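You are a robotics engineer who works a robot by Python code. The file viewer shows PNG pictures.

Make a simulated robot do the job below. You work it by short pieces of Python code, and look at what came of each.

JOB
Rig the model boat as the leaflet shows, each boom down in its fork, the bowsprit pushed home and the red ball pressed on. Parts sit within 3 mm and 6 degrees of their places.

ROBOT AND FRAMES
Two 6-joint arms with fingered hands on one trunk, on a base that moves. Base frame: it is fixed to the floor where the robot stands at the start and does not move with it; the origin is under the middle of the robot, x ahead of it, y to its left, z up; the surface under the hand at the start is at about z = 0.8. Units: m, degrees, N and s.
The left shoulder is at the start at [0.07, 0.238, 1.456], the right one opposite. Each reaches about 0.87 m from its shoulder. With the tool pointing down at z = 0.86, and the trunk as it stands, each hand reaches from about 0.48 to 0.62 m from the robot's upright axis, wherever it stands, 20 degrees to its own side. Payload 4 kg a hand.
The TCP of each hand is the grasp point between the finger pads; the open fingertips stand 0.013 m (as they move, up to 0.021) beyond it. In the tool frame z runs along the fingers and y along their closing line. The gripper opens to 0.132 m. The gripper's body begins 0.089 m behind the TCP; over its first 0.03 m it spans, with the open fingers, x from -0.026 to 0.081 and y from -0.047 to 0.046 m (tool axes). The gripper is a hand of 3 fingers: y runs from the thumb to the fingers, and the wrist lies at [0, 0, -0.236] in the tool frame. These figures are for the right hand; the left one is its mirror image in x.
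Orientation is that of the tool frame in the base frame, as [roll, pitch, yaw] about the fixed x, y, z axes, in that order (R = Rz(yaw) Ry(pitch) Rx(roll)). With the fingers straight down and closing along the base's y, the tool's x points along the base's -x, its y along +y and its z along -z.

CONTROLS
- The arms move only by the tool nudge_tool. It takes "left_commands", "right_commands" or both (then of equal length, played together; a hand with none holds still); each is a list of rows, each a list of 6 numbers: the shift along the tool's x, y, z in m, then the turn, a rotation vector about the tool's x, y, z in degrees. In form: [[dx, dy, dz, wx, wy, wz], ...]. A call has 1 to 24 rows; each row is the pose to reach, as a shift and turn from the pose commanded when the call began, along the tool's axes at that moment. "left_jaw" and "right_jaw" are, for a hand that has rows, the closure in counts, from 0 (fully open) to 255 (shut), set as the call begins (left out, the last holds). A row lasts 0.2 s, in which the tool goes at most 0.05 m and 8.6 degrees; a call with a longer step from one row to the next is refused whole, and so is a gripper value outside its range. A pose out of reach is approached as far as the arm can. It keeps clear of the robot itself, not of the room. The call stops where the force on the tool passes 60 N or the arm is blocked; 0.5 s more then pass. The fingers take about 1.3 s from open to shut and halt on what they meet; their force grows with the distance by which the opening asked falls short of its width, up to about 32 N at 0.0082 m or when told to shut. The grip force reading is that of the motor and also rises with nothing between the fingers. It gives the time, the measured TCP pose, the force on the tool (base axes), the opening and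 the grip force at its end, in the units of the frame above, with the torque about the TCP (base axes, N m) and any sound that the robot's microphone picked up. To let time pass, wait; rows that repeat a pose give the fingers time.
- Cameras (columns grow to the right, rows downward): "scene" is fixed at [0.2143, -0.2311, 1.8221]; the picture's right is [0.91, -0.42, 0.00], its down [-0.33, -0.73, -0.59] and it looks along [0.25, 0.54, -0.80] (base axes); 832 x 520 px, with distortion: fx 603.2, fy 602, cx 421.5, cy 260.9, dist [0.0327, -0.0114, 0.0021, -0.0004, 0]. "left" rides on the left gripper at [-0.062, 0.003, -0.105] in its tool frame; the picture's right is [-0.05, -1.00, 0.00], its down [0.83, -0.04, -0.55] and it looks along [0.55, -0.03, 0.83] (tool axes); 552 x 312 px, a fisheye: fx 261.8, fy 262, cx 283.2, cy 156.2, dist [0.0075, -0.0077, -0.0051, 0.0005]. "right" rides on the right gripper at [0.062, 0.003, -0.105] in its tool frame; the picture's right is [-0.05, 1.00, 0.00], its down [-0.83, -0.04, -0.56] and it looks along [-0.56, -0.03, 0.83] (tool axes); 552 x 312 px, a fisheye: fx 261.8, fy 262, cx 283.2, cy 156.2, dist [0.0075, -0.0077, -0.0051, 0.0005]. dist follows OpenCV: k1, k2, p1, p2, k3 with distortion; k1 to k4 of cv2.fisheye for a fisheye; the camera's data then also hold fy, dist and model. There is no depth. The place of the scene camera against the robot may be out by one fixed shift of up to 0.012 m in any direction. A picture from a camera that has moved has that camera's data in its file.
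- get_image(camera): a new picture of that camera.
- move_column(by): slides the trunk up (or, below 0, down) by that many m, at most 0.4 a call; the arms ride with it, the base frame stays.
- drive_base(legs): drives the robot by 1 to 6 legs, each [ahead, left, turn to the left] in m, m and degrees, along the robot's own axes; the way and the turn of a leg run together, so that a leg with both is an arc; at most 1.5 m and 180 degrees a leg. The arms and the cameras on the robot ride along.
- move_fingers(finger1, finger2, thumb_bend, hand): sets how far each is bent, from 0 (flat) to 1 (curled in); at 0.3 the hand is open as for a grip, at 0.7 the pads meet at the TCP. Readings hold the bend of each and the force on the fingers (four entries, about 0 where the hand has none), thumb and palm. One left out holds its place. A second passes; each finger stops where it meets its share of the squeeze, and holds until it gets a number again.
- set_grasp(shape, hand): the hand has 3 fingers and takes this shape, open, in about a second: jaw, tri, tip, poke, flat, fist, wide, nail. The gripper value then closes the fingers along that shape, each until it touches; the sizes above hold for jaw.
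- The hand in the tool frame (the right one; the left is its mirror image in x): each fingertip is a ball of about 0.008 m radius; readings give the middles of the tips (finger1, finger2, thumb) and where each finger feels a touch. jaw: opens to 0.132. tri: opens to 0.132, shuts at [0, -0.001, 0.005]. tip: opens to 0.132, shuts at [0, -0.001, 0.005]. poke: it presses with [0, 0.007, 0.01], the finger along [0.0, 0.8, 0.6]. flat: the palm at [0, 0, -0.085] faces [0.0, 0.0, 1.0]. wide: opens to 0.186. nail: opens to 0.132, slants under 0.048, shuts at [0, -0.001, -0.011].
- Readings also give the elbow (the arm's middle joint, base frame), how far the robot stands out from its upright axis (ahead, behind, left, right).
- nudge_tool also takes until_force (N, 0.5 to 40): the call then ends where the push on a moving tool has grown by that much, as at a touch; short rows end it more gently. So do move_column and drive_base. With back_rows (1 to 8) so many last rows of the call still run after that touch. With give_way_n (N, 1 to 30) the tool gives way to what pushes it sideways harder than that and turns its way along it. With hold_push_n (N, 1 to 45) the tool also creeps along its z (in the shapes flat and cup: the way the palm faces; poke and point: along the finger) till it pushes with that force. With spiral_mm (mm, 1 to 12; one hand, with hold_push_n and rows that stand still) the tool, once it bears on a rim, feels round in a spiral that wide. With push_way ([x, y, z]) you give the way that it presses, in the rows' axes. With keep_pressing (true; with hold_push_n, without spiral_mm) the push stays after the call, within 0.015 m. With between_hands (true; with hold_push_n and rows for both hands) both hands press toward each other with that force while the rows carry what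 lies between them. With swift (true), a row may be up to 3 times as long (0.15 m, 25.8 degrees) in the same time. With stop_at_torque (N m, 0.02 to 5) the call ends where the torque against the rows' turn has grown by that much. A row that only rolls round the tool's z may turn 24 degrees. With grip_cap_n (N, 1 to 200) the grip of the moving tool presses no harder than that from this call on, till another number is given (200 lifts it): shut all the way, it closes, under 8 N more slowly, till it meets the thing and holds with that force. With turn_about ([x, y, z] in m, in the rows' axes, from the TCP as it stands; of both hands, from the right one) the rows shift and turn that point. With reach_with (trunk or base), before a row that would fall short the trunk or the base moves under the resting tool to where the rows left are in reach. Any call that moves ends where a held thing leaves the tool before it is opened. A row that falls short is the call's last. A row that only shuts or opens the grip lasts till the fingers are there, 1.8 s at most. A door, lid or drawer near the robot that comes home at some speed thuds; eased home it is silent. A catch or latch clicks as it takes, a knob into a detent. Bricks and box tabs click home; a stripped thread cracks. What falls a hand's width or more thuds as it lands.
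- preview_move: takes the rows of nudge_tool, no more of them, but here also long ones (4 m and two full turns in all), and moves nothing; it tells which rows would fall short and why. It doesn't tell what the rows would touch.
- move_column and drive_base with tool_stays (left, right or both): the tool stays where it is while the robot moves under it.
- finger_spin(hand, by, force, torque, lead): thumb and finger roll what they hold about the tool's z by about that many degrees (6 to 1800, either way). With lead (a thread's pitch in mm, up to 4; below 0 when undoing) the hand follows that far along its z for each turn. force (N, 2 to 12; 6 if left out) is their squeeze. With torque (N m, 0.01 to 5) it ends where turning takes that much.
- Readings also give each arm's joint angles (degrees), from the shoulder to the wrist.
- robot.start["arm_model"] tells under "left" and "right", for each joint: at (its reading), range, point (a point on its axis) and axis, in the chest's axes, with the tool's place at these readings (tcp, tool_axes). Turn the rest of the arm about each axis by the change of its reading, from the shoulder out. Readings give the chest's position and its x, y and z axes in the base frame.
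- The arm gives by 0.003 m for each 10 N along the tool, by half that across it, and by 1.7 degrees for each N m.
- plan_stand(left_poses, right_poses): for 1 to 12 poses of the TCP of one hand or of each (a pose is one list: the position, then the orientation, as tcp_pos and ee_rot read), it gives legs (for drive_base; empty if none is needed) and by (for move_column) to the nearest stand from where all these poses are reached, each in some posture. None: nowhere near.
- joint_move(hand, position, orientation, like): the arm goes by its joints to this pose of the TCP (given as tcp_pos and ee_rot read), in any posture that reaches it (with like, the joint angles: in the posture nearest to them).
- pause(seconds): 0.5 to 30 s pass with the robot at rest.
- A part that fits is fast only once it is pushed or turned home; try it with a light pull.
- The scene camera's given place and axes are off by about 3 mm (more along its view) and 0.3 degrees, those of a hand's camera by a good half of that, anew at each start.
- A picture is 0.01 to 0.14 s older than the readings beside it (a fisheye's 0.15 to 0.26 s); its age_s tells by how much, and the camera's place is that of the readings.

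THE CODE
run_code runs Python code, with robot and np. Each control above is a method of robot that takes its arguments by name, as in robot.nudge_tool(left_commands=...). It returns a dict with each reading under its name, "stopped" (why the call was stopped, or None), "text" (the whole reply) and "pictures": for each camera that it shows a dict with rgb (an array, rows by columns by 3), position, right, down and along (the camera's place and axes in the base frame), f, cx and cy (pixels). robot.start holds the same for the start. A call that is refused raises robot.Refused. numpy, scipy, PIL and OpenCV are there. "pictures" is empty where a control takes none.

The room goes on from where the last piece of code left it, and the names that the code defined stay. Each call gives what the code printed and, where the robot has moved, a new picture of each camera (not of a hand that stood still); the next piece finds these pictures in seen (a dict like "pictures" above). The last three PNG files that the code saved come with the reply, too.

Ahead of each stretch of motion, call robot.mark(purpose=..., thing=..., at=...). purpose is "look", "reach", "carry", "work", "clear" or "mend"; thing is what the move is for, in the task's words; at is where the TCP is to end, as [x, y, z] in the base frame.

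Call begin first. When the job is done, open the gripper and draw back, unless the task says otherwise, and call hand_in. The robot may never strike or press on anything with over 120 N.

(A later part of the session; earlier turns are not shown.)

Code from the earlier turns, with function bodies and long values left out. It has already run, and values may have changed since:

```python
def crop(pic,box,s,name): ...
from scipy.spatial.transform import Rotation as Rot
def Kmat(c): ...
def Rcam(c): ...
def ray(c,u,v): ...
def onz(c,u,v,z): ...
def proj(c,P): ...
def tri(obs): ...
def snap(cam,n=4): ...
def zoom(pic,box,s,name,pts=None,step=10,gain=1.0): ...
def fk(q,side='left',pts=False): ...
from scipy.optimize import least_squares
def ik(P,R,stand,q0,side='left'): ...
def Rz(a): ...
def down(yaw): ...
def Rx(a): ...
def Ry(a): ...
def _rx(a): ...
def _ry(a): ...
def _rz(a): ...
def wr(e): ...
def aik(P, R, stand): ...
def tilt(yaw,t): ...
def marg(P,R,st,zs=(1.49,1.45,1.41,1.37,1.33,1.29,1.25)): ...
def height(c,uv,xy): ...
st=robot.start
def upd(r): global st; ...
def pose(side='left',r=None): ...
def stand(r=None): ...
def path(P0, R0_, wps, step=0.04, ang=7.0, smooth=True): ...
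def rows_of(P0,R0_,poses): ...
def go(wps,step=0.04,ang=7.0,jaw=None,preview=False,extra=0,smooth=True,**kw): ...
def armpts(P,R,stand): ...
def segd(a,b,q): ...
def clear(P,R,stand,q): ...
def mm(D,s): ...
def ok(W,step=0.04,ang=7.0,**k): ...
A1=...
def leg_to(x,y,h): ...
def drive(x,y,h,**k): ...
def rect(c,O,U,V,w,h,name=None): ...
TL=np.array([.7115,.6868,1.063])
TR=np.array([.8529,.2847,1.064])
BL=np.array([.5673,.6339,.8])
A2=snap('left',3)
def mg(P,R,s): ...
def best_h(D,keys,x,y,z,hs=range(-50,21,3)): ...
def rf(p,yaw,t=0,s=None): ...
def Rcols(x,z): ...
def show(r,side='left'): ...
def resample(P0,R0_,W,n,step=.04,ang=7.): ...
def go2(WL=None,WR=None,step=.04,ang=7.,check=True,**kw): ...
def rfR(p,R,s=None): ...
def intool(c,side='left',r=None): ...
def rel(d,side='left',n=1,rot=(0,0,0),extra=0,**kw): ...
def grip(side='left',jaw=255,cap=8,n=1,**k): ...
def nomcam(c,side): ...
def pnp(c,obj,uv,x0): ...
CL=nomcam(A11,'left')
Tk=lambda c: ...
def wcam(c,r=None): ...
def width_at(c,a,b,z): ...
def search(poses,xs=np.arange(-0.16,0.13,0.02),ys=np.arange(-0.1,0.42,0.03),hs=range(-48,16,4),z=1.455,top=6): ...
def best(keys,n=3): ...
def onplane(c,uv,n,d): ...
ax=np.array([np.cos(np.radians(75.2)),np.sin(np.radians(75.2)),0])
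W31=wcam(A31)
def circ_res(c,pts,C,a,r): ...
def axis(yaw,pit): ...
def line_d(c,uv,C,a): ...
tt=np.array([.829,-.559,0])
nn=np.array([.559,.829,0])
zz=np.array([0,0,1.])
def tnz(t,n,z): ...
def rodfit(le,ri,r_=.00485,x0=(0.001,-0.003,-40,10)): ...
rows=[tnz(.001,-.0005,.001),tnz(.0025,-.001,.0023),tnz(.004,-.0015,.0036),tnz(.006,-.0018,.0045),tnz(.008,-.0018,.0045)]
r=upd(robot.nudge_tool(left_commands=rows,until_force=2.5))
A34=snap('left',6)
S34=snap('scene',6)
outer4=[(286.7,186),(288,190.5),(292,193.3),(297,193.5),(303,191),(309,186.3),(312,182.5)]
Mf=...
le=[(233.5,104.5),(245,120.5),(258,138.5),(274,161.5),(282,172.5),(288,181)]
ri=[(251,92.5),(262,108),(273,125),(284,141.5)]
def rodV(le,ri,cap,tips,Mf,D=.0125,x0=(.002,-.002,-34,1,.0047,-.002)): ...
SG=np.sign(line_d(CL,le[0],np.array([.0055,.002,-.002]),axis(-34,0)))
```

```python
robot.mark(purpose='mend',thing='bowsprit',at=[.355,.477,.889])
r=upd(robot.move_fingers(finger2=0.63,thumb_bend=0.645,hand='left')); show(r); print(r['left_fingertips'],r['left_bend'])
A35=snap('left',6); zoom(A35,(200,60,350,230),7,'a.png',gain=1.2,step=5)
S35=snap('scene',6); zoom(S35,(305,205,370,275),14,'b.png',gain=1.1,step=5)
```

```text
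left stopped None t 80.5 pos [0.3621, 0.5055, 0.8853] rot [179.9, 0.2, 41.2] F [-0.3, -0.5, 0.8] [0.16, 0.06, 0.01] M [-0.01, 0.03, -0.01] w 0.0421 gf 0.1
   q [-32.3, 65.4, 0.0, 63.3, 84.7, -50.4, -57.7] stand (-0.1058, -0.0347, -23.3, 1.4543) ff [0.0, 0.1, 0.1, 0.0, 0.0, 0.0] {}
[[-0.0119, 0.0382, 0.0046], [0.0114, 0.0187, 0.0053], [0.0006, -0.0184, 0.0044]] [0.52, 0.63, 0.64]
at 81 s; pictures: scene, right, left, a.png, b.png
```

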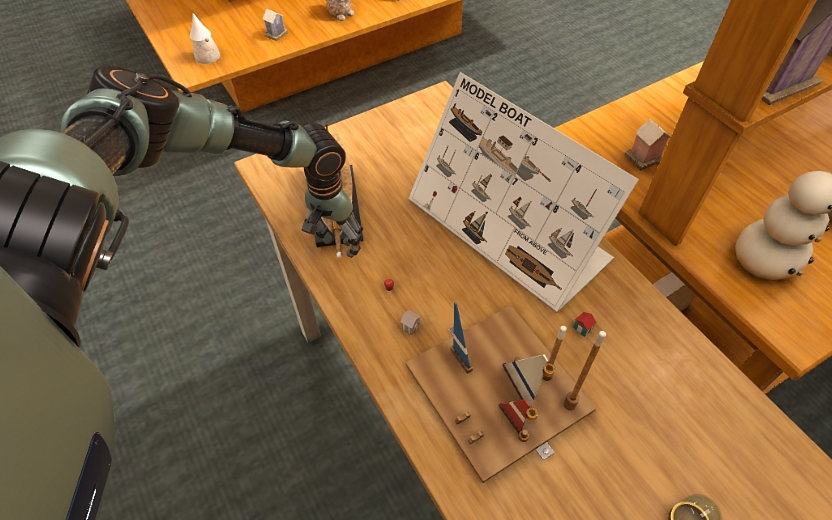

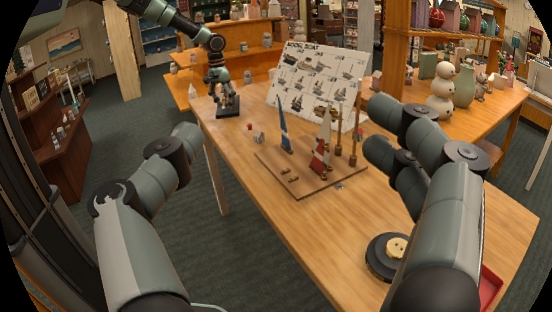

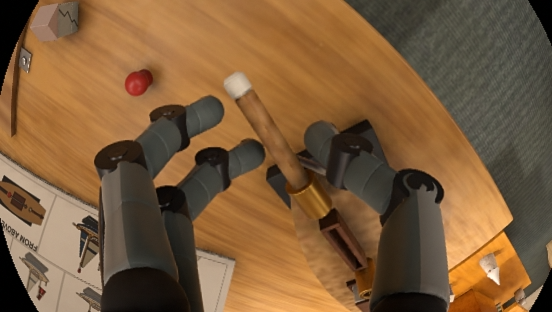

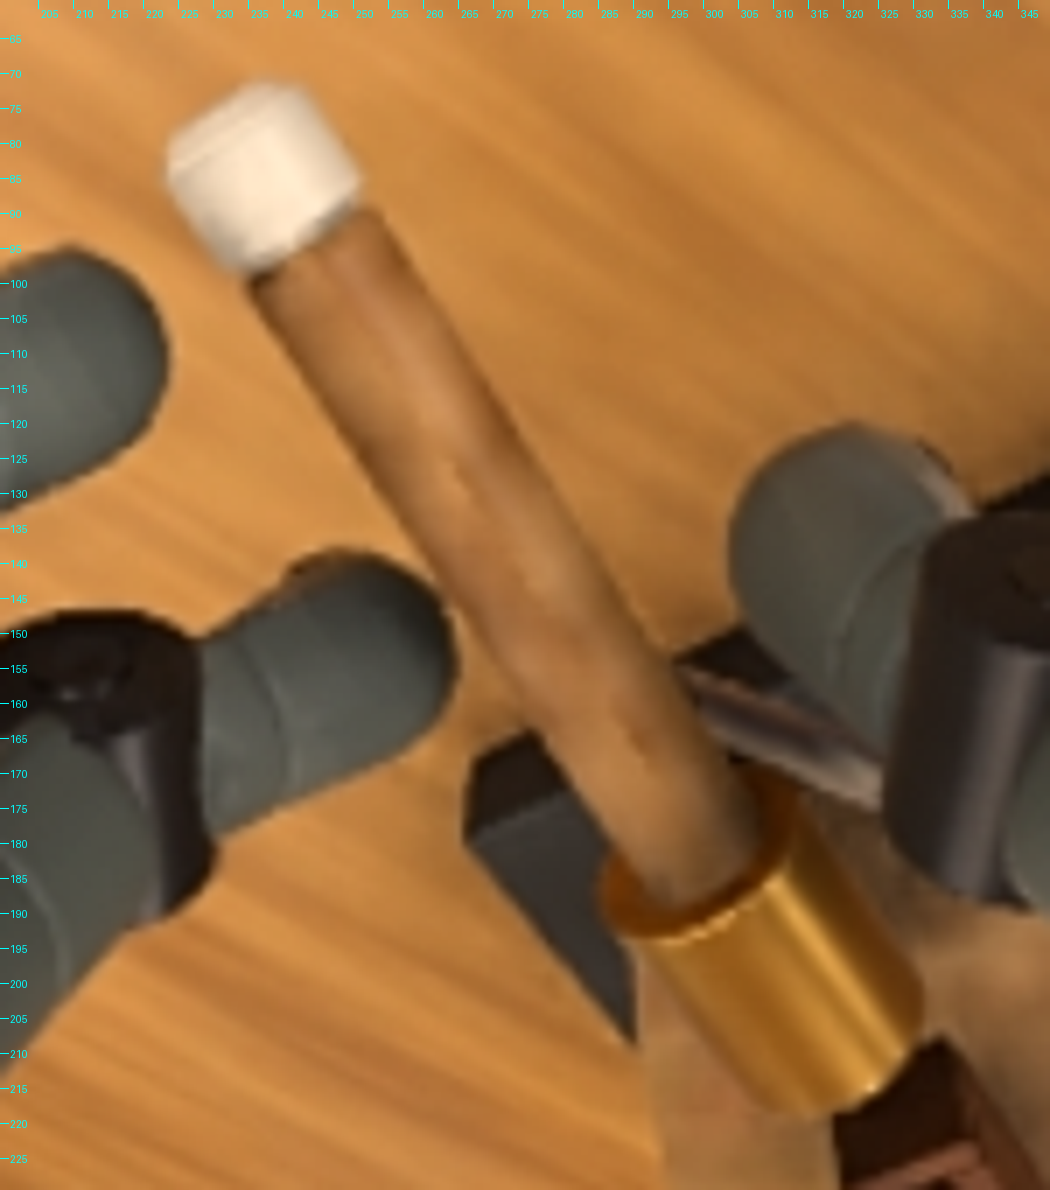

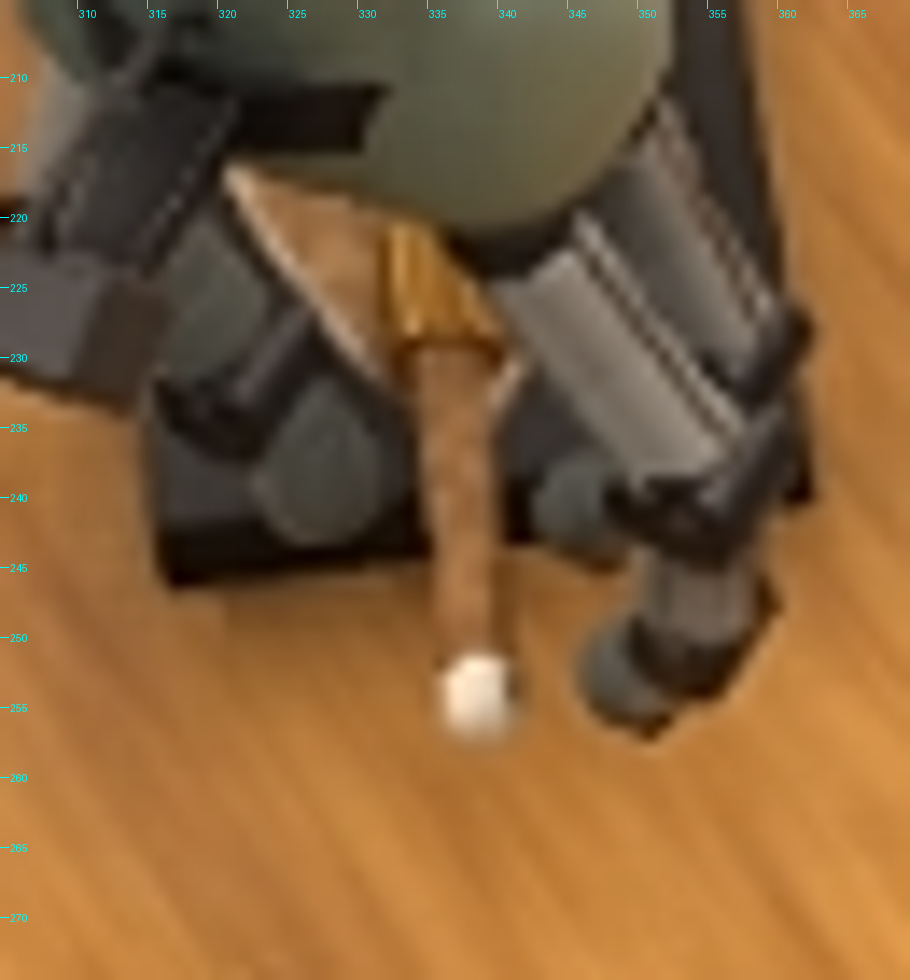

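```python
outer5=[(285.3,185.5),(286.7,190),(291,193),(296,193.3),(302,190.8),(308,186),(312,180),(312.7,175),(310.5,171)]
for z in(-.004,-.002,0,.002):
    s=least_squares(lambda x:1000*np.array(circ_res(CL,outer5,np.array([x[0],x[1],z]),axis(-34,0),x[2])),[.02,-.01,.008],x_scale=.001); print(z,s.x,np.std(s.fun).round(3),'n',(s.x[:2]@nn[:2]).round(4),'t',(s.x[:2]@tt[:2]).round(4))
for z in(-.002,0,.002,.004,.006):
    w=onz(CL,237.3,84.5,z); m=onz(CL,251.5,106.5,z); print(z,'white n',(w@nn).round(4),'t',(w@tt).round(4),'rod n',(m@nn).round(4),(m@tt).round(4),'w',width_at(CL,(242.5,112),(260,100.7),z).round(4))
print('square grip white',(onz(CL,246,94.3,.004)@tt).round(4),(onz(CL,246,94.3,.004)@nn).round(4))
```

```text
-0.004 [ 0.0194 -0.0083  0.0077] 0.176 n 0.004 t 0.0208
-0.002 [ 0.0211 -0.0085  0.0079] 0.18 n 0.0047 t 0.0222
0 [ 0.0227 -0.0088  0.0081] 0.183 n 0.0054 t 0.0237
0.002 [ 0.0243 -0.009   0.0082] 0.187 n 0.0061 t 0.0252
-0.002 white n 0.0017 t -0.0347 rod n 0.0023 -0.0234 w 0.0093
0 white n 0.0024 t -0.0343 rod n 0.0029 -0.0228 w 0.0095
0.002 white n 0.003 t -0.034 rod n 0.0036 -0.0222 w 0.0096
0.004 white n 0.0037 t -0.0336 rod n 0.0042 -0.0217 w 0.0098
0.006 white n 0.0043 t -0.0333 rod n 0.0049 -0.0211 w 0.01
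square grip white -0.0278 0.003
at 81 s; pictures: none, as the robot has not moved
```

```python
P,R=pose(); Ew=P+R@(-.0385*tt+.003*nn+.003*zz); print('end',Ew)
R1=down(75.2); Atip=np.array([.0114,.0187,.0053])
P1=Ew-(.0075+.005)*ax+[0,0,.001]-R1@Atip; print(P1)
W=[(P+R@(-.030*tt)+[0,0,.002],R),(P+R@(-.055*tt)+[0,0,.002],down(43)),(P1-.004*ax,down(66)),(P1,R1)]
tips=np.array(st['left_fingertips']); Mw=P+R@np.array([.0205,-.009,-.0027])
for P_,R_ in path(P,R,W,.02,7): print(np.round(aik(P_,R_,stand())),[round(segd(Ew,Mw,P_+R_@b),4) for b in tips])
```

```text
end [0.3552 0.4675 0.8824]
[0.331  0.4492 0.8887]
[-34.  66.  68.  50.  17.] [np.float64(0.0246), np.float64(0.0187), np.float64(0.0186)]
[-37.  67.  73.  48.  16.] [np.float64(0.0369), np.float64(0.0191), np.float64(0.018)]
[-39.  68.  77.  47.  15.] [np.float64(0.0522), np.float64(0.0253), np.float64(0.0193)]
[-42.  69.  79.  45.  14.] [np.float64(0.0531), np.float64(0.0237), np.float64(0.0274)]
[-44.  71.  81.  43.  13.] [np.float64(0.0524), np.float64(0.022), np.float64(0.036)]
[-46.  72.  82.  42.  13.] [np.float64(0.0505), np.float64(0.0208), np.float64(0.0424)]
[-47.  72.  82.  41.  12.] [np.float64(0.0471), np.float64(0.0183), np.float64(0.0446)]
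[-47.  72.  81.  41.  13.] [np.float64(0.0408), np.float64(0.0125), np.float64(0.0439)]
at 81 s; pictures: none, as the robot has not moved
```

```python
robot.mark(purpose='reach',thing='bowsprit',at=list(map(float,P1)))
r=go2(W,step=.02,ang=7)
A36=snap('left',6); W36=wcam(A36); P,R=pose()
zoom(A36,(190,100,330,290),6,'a.png',gain=1.2,step=5,pts=[proj(W36,Ew),proj(W36,Mw),proj(CL,Atip)])
S36=snap('scene',6); zoom(S36,(305,205,370,285),13,'b.png',gain=1.1,step=5)
```

```text
left stopped None t 82.7 pos [0.3293, 0.4467, 0.8884] rot [179.9, -0.2, 75.5] F [-1.0, -0.9, -0.2]  M [0.04, 0.0, -0.04] w 0.0428 gf 0.0
   q [-48.7, 73.2, 0.0, 82.0, 82.0, -39.4, -3.1] stand (-0.1058, -0.0347, -23.3, 1.4543) ff [0.0, 0.0, 0.0, 0.0, 0.0, 0.0] {}
at 83 s; pictures: scene, left, a.png, b.png
```

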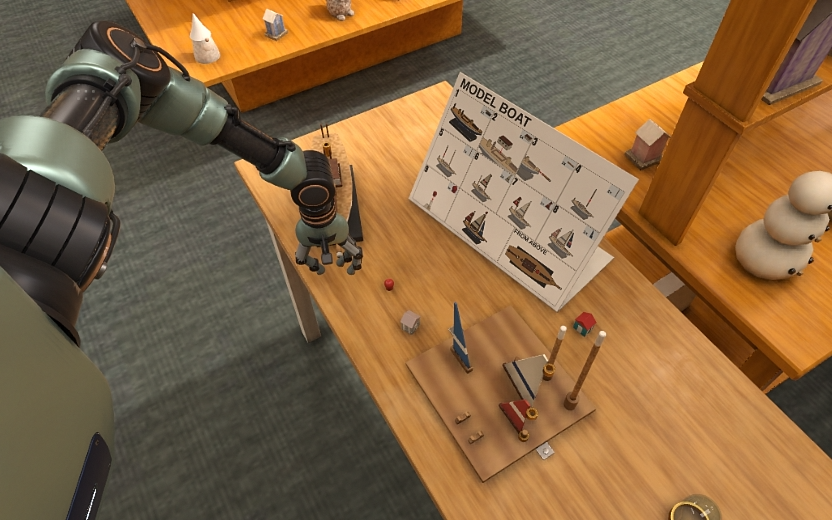

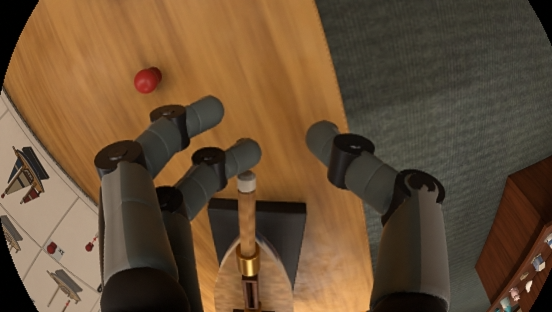

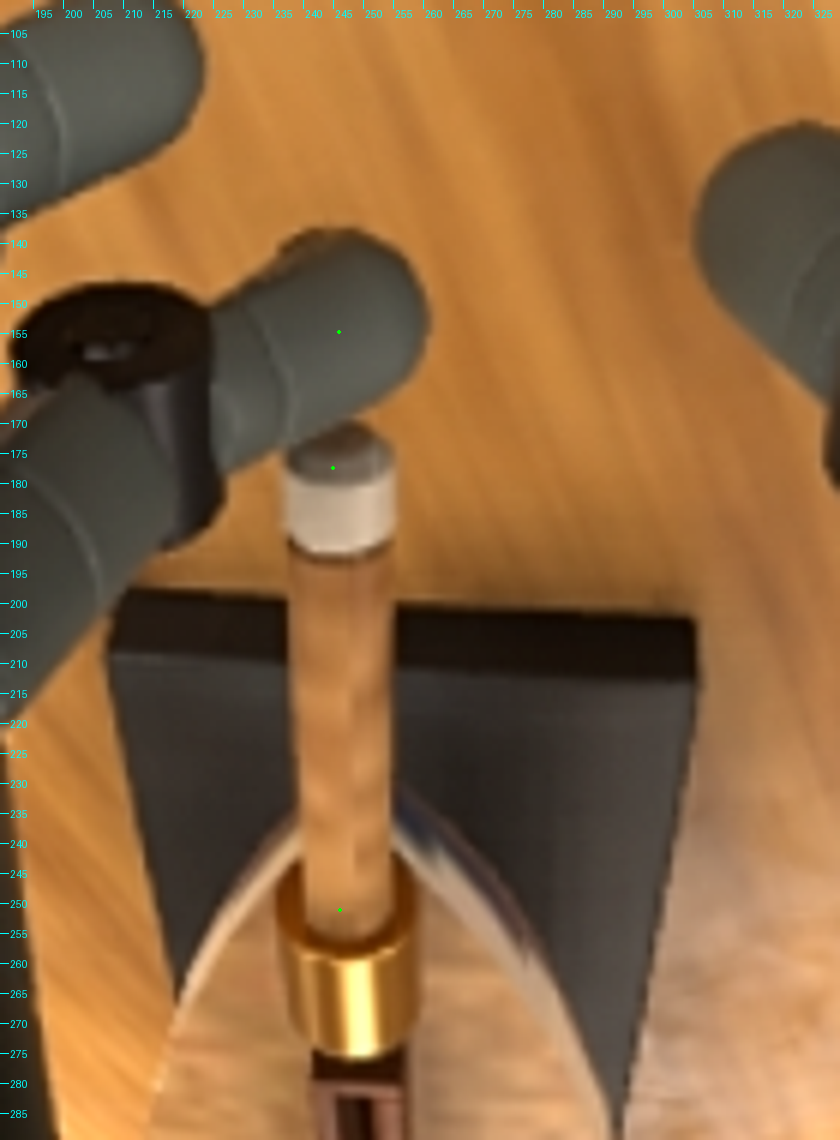

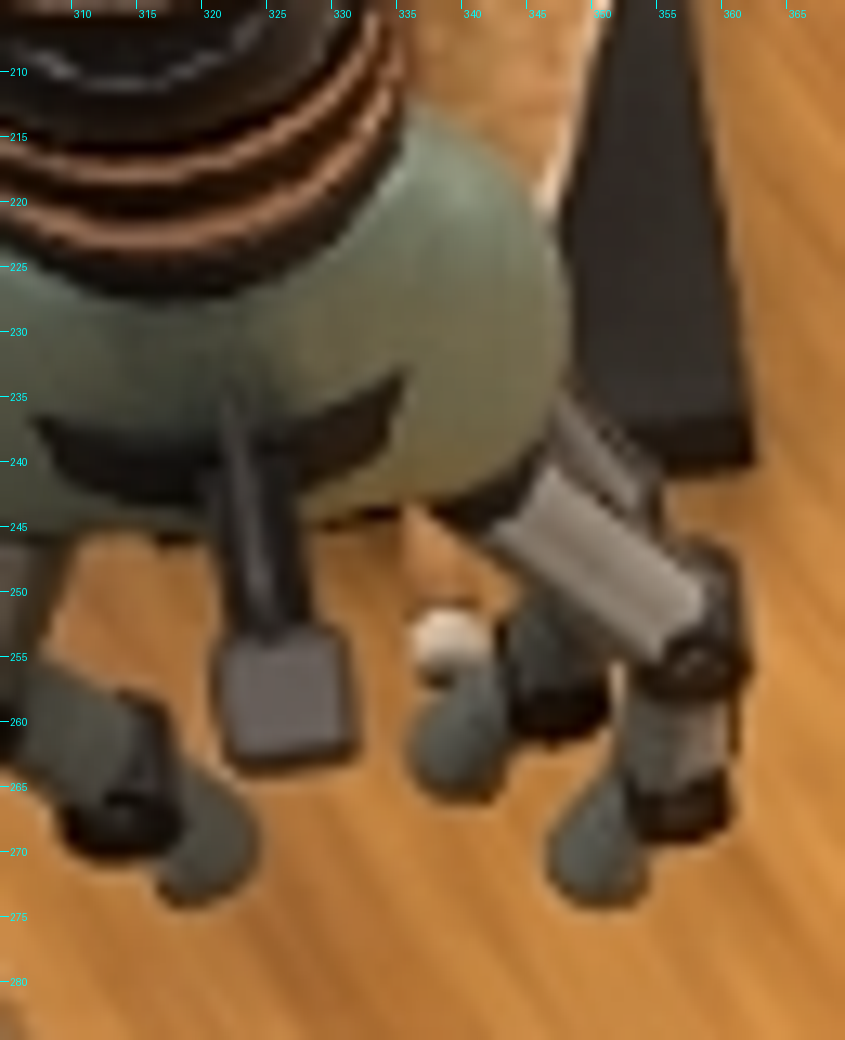

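```python
W35=wcam(A35,r=None) if False else None
P35=np.array([0.3621,0.5055,0.8853]); R35=Rot.from_euler('xyz',[179.9,.2,41.2],degrees=True).as_matrix()
def wcam2(c,P,R):
    d=dict(CL,rgb=c['rgb']); d['position']=P+R@CL['position']
    for k in('right','down','along'): d[k]=R@CL[k]
    return d
W35=wcam2(A35,P35,R35)
print('cap',tri([(W35,237.3,84.5),(W36,246,180.7)]),'mouth',tri([(W35,299,181),(W36,247.3,249),(W31,343.7,222)]))
print('stand corner',tri([(W35,266,180),(W36,207.7,208),(W31,298.3,206.3)]))
P,R=pose(); print('tip',P+R@Atip)
for z in(.004,.007,.01): print(z,width_at(CL,(236.7,182),(255.3,182.5),z).round(4),onz(CL,246,174.7,z))
print('ref cap w',width_at(CL,(236.5,100.3),(255.5,87.7),.004))
```

```text
cap (array([0.357 , 0.4722, 0.8796]), [array([ 1. , -1.2]), array([-1.2,  0.5])]) mouth (array([0.3713, 0.5258, 0.8873]), [array([ 1.5, -0.8]), array([-0.6,  1.4]), array([-1.2, -1.1])])
stand corner (array([0.4281, 0.5493, 0.8148]), [array([ 0.8, -0.8]), array([-0.8,  0.8]), array([-0.4, -0.4])])
tip [0.3503 0.4531 0.8832]
0.004 0.0101 [0.023  0.0189 0.004 ]
0.007 0.0104 [0.0254 0.0193 0.007 ]
0.01 0.0107 [0.0277 0.0198 0.01  ]
ref cap w 0.010493474918799385
at 83 s; pictures: none, as the robot has not moved
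```

```python
robot.mark(purpose='work',thing='bowsprit',at=[.335,.468,.891])
pp=[(.003,.003),(.006,.003),(.008,.002),(.010,.0005),(.012,-.001),(.014,-.002),(.016,-.0025),(.018,-.003),(.020,-.003),(.022,-.003),(.024,-.003),(.026,-.003)]
r=upd(robot.nudge_tool(left_commands=[[a,.0005,b,0,0,0] for a,b in pp],until_force=4)); show(r); print(r['text'].splitlines()[-3:])
A37=snap('left',6); W37=wcam(A37)
zoom(A37,(190,100,330,290),6,'a.png',gain=1.2,step=5)
S37=snap('scene',6); zoom(S37,(305,205,370,285),13,'b.png',gain=1.1,step=5)
```

```text
left stopped None t 85.4 pos [0.3361, 0.4739, 0.8921] rot [179.9, -0.1, 75.3] F [0.4, -0.5, 0.4]  M [-0.03, -0.03, -0.03] w 0.0428 gf 0.0
   q [-47.5, 73.2, 0.0, 76.7, 87.9, -40.1, -11.2] stand (-0.1058, -0.0347, -23.3, 1.4543) ff [0.0, 0.0, 0.0, 0.1, 0.0, 0.0] {}
['stands out: [0.532, 0.27, 0.692, 0.41]', 'chest position: [-0.1026, -0.0362, 1.4543]', 'chest axes: [[0.9193, -0.3936, -0.0014], [0.3936, 0.9193, -0.001], [0.0017, 0.0004, 1.0]]']
at 86 s; pictures: scene, left, a.png, b.png
```

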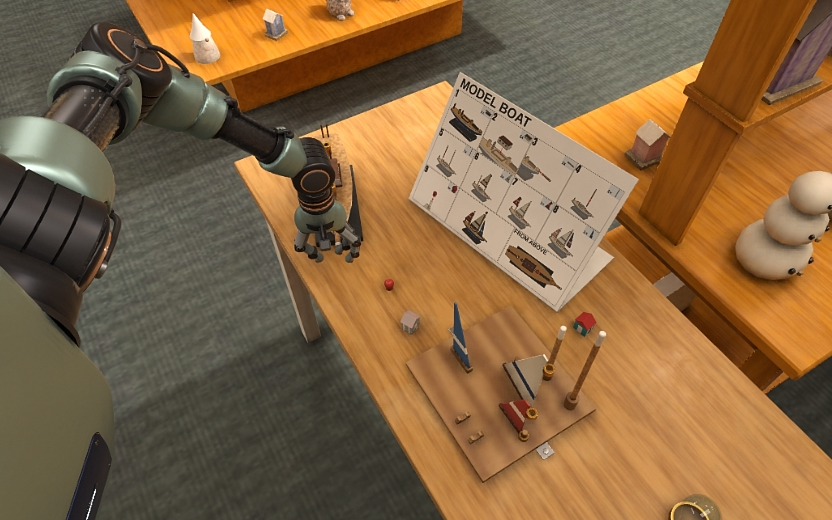

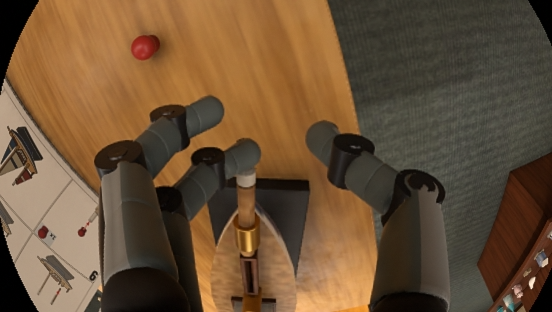

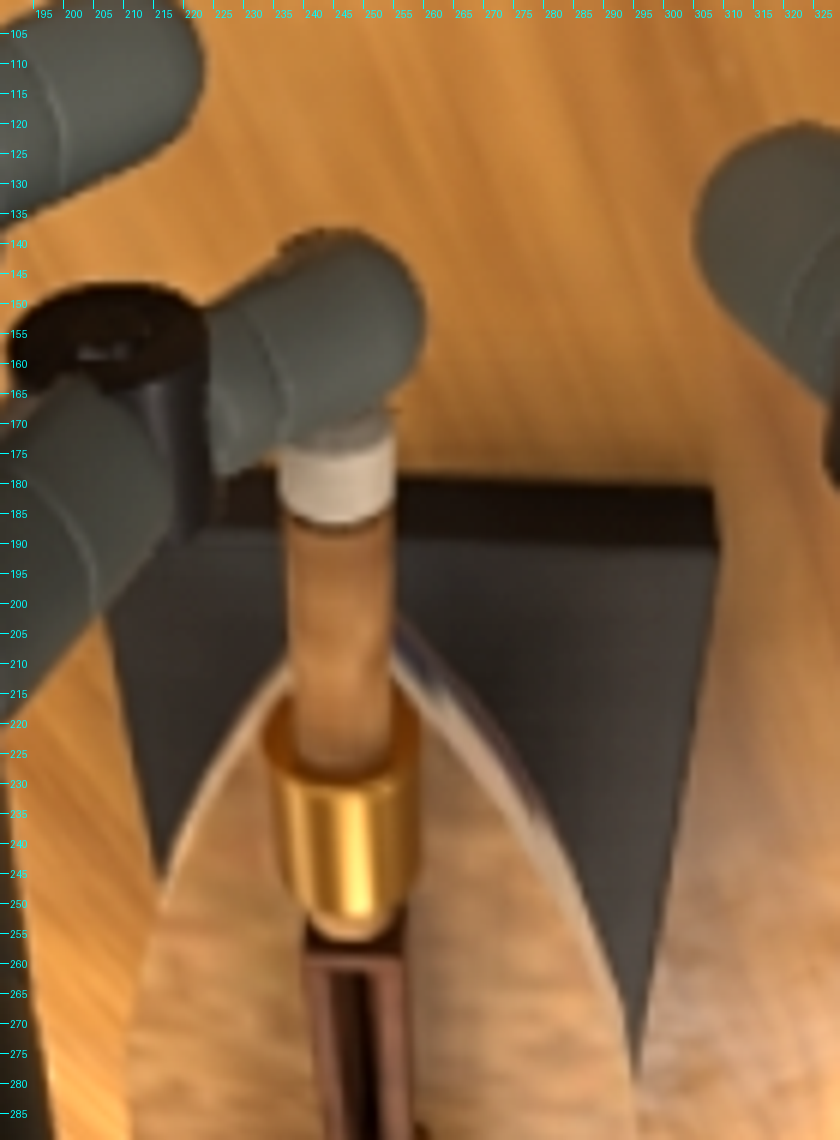

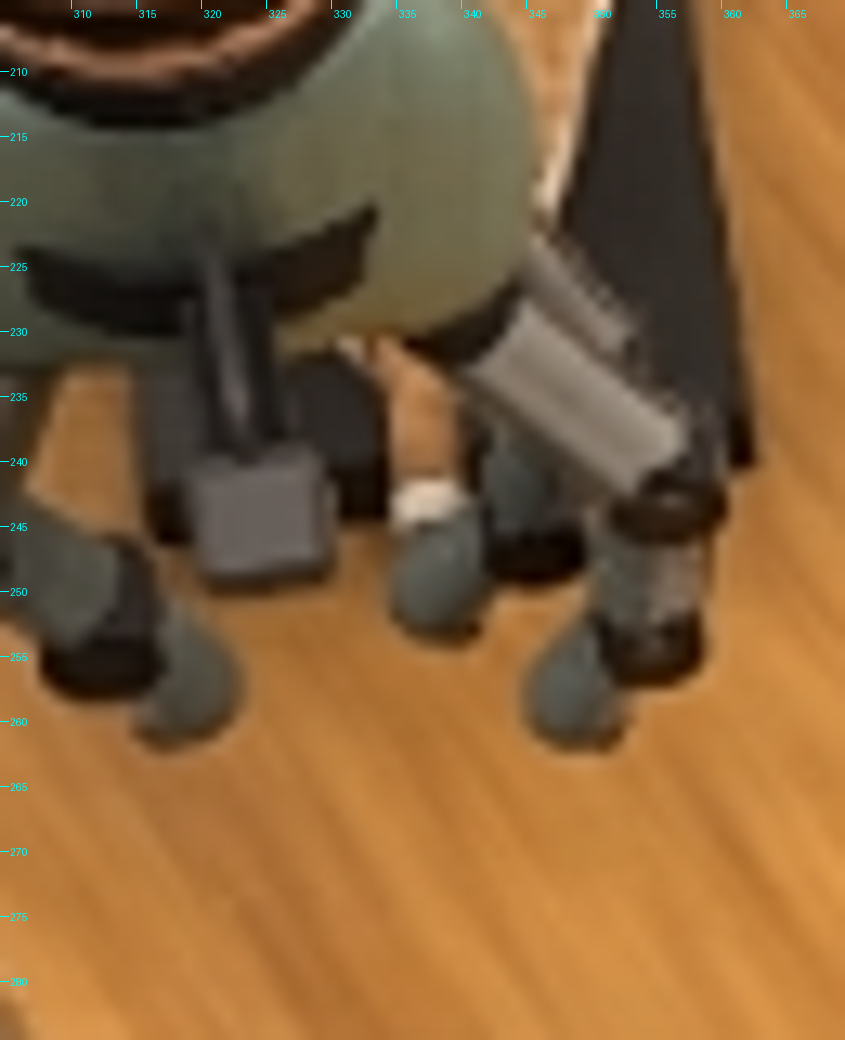

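```python
zc=.8921-.8873
for n,uv,z in(('capbase',(245.3,186.5),zc-.0055),('mouth',(246,230),zc-.0085),('rear',(247.5,252.7),zc-.0085),('rodend',(248,256.3),zc-.0045),('slot top',(248.5,258.7),zc-.004),('slot top',(248.5,258.7),zc)):
    print(n,onz(CL,*uv,z))
zoom(A37,(225,210,275,275),18,'a.png',gain=1.4,step=5)
O=TL+(TR-TL)*0.62+(BL-TL)*0.72
rect(A2 if False else A1,O,(TR-TL)*.38,(BL-TL)*.26,1500,720,'b.png')
```

```text
capbase [ 0.0272  0.0189 -0.0007]
mouth [ 0.0588  0.0194 -0.0037]
rear [ 0.0823  0.0196 -0.0037]
rodend [0.0925 0.02   0.0003]
slot top [0.0963 0.0199 0.0008]
slot top [0.1023 0.0205 0.0048]
at 86 s; pictures: a.png, b.png
```

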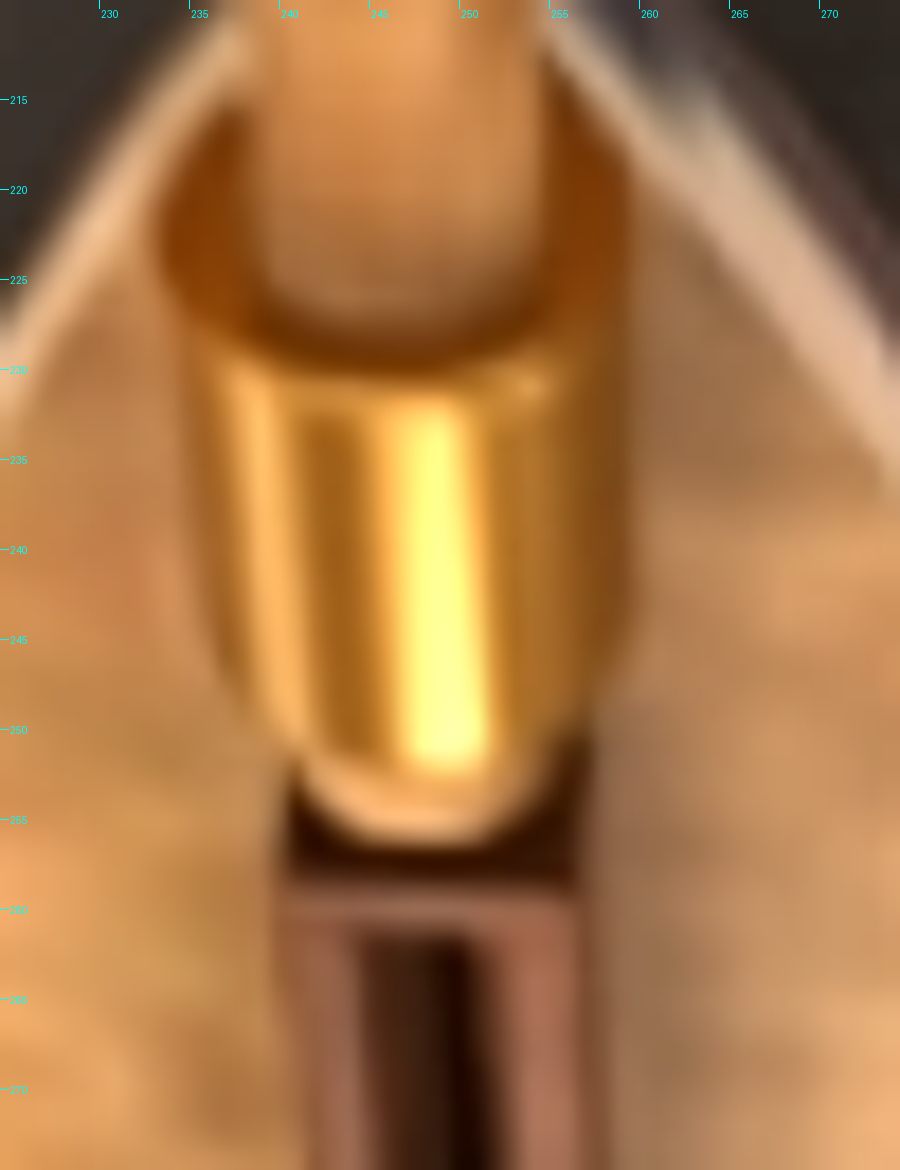

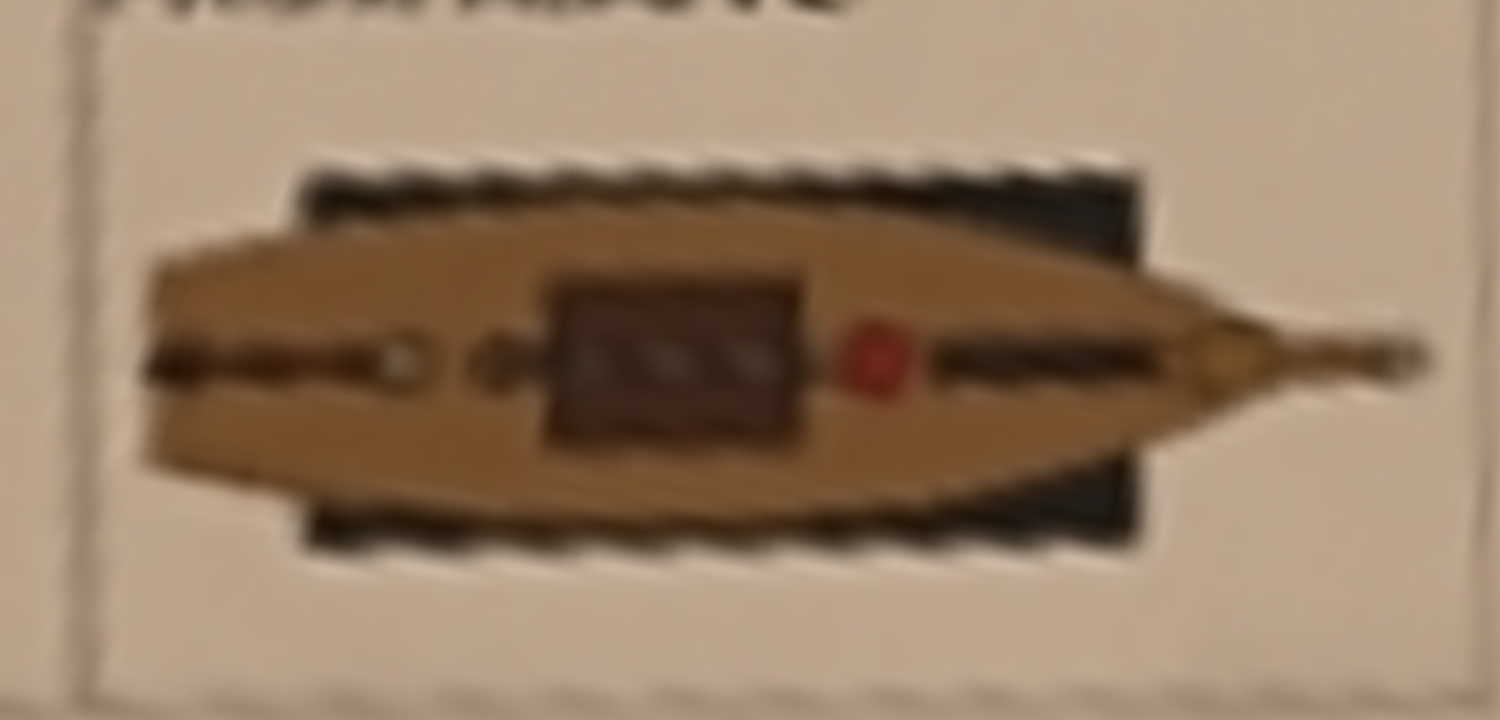

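```python
r=upd(robot.nudge_tool(left_commands=[[.0015*i,0,0,0,0,0] for i in range(1,9)],until_force=4)); show(r); print(r['text'].splitlines()[-3:])
A38=snap('left',6); W38=wcam(A38)
zoom(A38,(215,150,285,275),9,'a.png',gain=1.3,step=5)
S38=snap('scene',6); zoom(S38,(305,205,370,285),13,'b.png',gain=1.1,step=5)
```

```text
left stopped stopped in row 6 (left hand): the force on the tool changed by as much as was asked; the commanded pose now lies on the row's line, as far along as the tool got t 87.2 pos [0.3393, 0.4778, 0.8916] rot [179.9, -0.1, 75.2] F [-0.6, -2.7, 0.0]  M [-0.03, -0.03, -0.05] w 0.0428 gf 1.6
   q [-46.7, 72.8, 0.0, 75.8, 88.2, -40.7, -12.4] stand (-0.1058, -0.0347, -23.3, 1.4543) ff [0.0, 2.6, 0.1, 0.0, 0.1, 0.0] {'left_touch': [None, [0.0177, 0.0215, 0.003], None]}
['chest position: [-0.1027, -0.0366, 1.4543]', 'chest axes: [[0.9193, -0.3936, -0.0014], [0.3936, 0.9193, -0.0007], [0.0016, 0.0001, 1.0]]', "stopped in row 6 (left hand): the force on the tool changed by as much as was asked; the commanded pose now lies on the row's line, as far along as the tool got"]
at 87 s; pictures: scene, right, a.png, b.png
```

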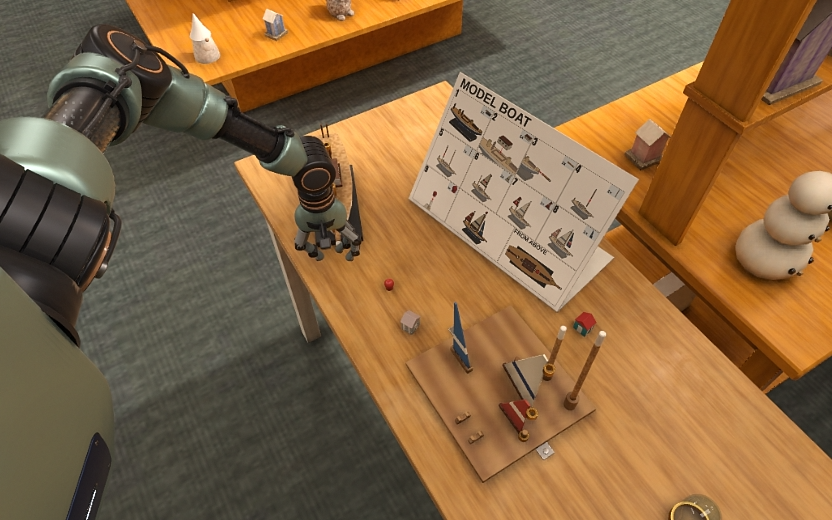

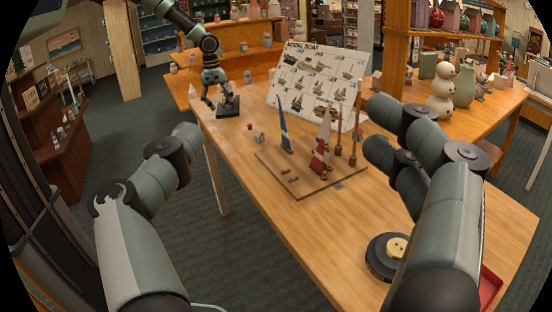

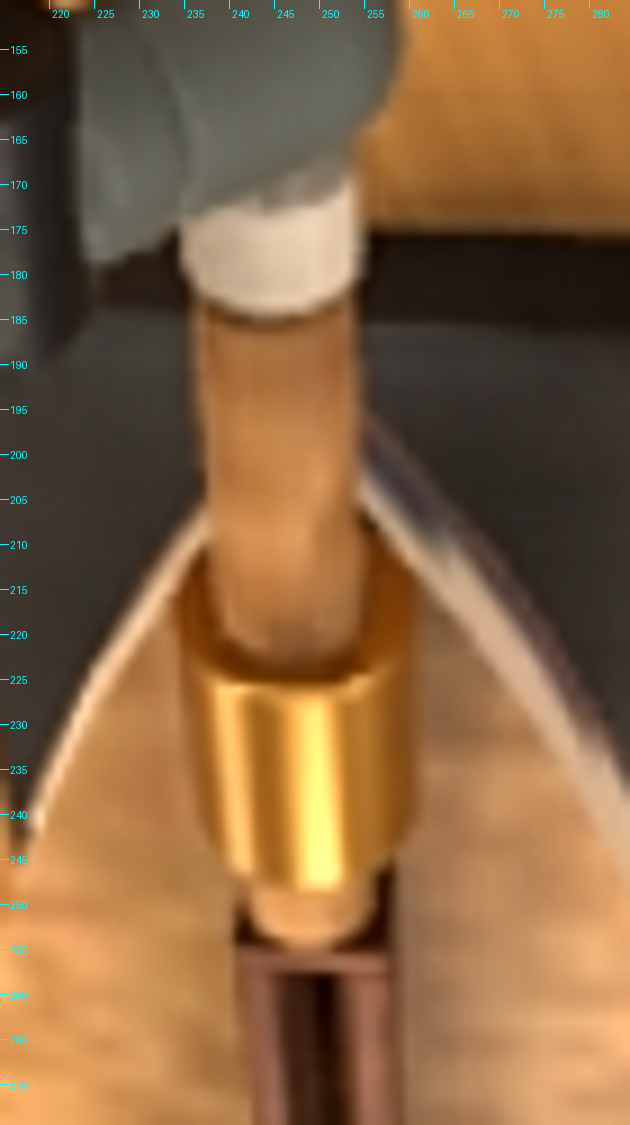

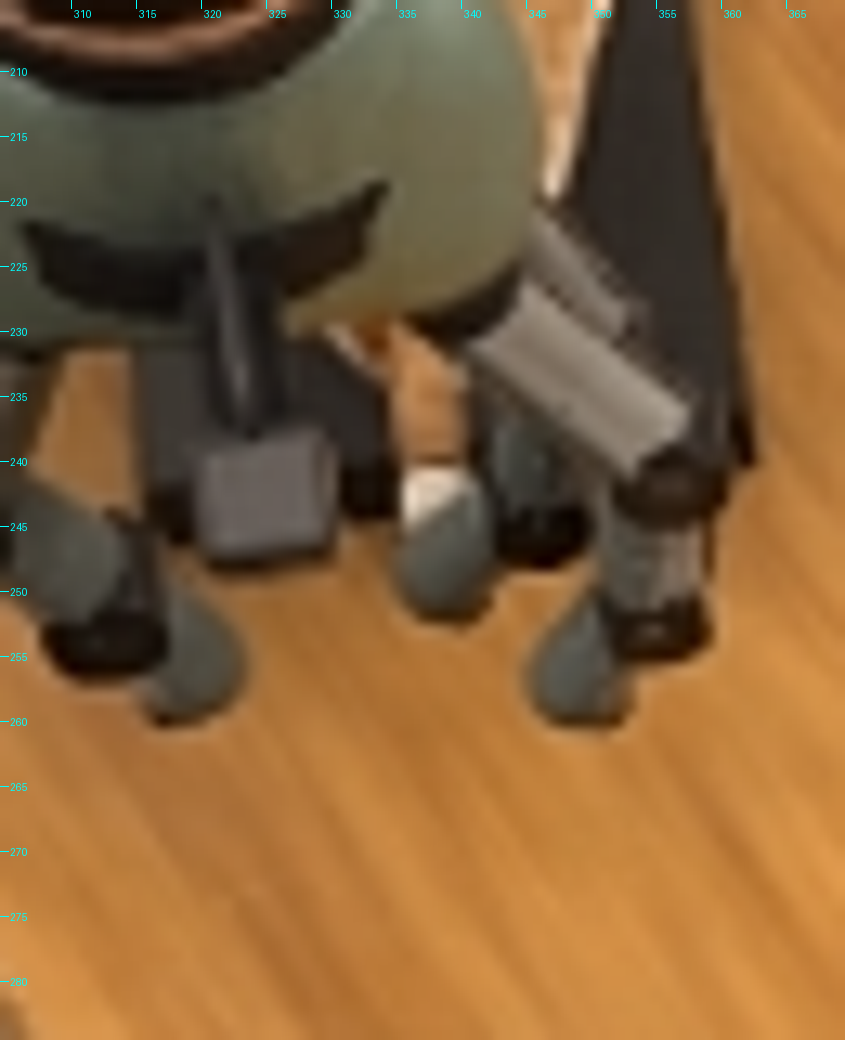

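```python
r=upd(robot.nudge_tool(left_commands=[[.0015*i,0,0,0,0,0] for i in range(1,7)],until_force=7)); show(r); print([l for l in r['text'].splitlines() if not l.startswith(('left_','right_','chest'))])
A39=snap('left',6); W39=wcam(A39)
zoom(A39,(215,150,285,275),9,'a.png',gain=1.3,step=5)
S39=snap('scene',6); zoom(S39,(305,205,370,285),13,'b.png',gain=1.1,step=5)
```

```text
left stopped stopped in row 5 (left hand): the force on the tool changed by as much as was asked; the commanded pose now lies on the row's line, as far along as the tool got t 88.7 pos [0.3389, 0.4786, 0.8903] rot [-179.9, 0.1, 74.8] F [-0.2, -3.2, 2.0]  M [-0.01, -0.04, -0.08] w 0.0428 gf 1.7
   q [-45.6, 72.0, 0.0, 74.9, 88.1, -41.7, -13.9] stand (-0.1058, -0.0346, -23.3, 1.4543) ff [0.0, 3.5, 0.0, 0.1, 0.0, 0.1] {'left_touch': [None, [0.0177, 0.0217, 0.0026], None]}
['time_s: 88.7', "left joints allow a turn about the tool's z of: [160.0, -180.0]", 'trunk travel left (down, up): [-0.901, 0.039]', 'robot x, y, heading: [-0.1058, -0.0346, -23.3]', 'stands out: [0.531, 0.27, 0.699, 0.41]', "stopped in row 5 (left hand): the force on the tool changed by as much as was asked; the commanded pose now lies on the row's line, as far along as the tool got"]
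at 89 s; pictures: scene, a.png, b.png
```

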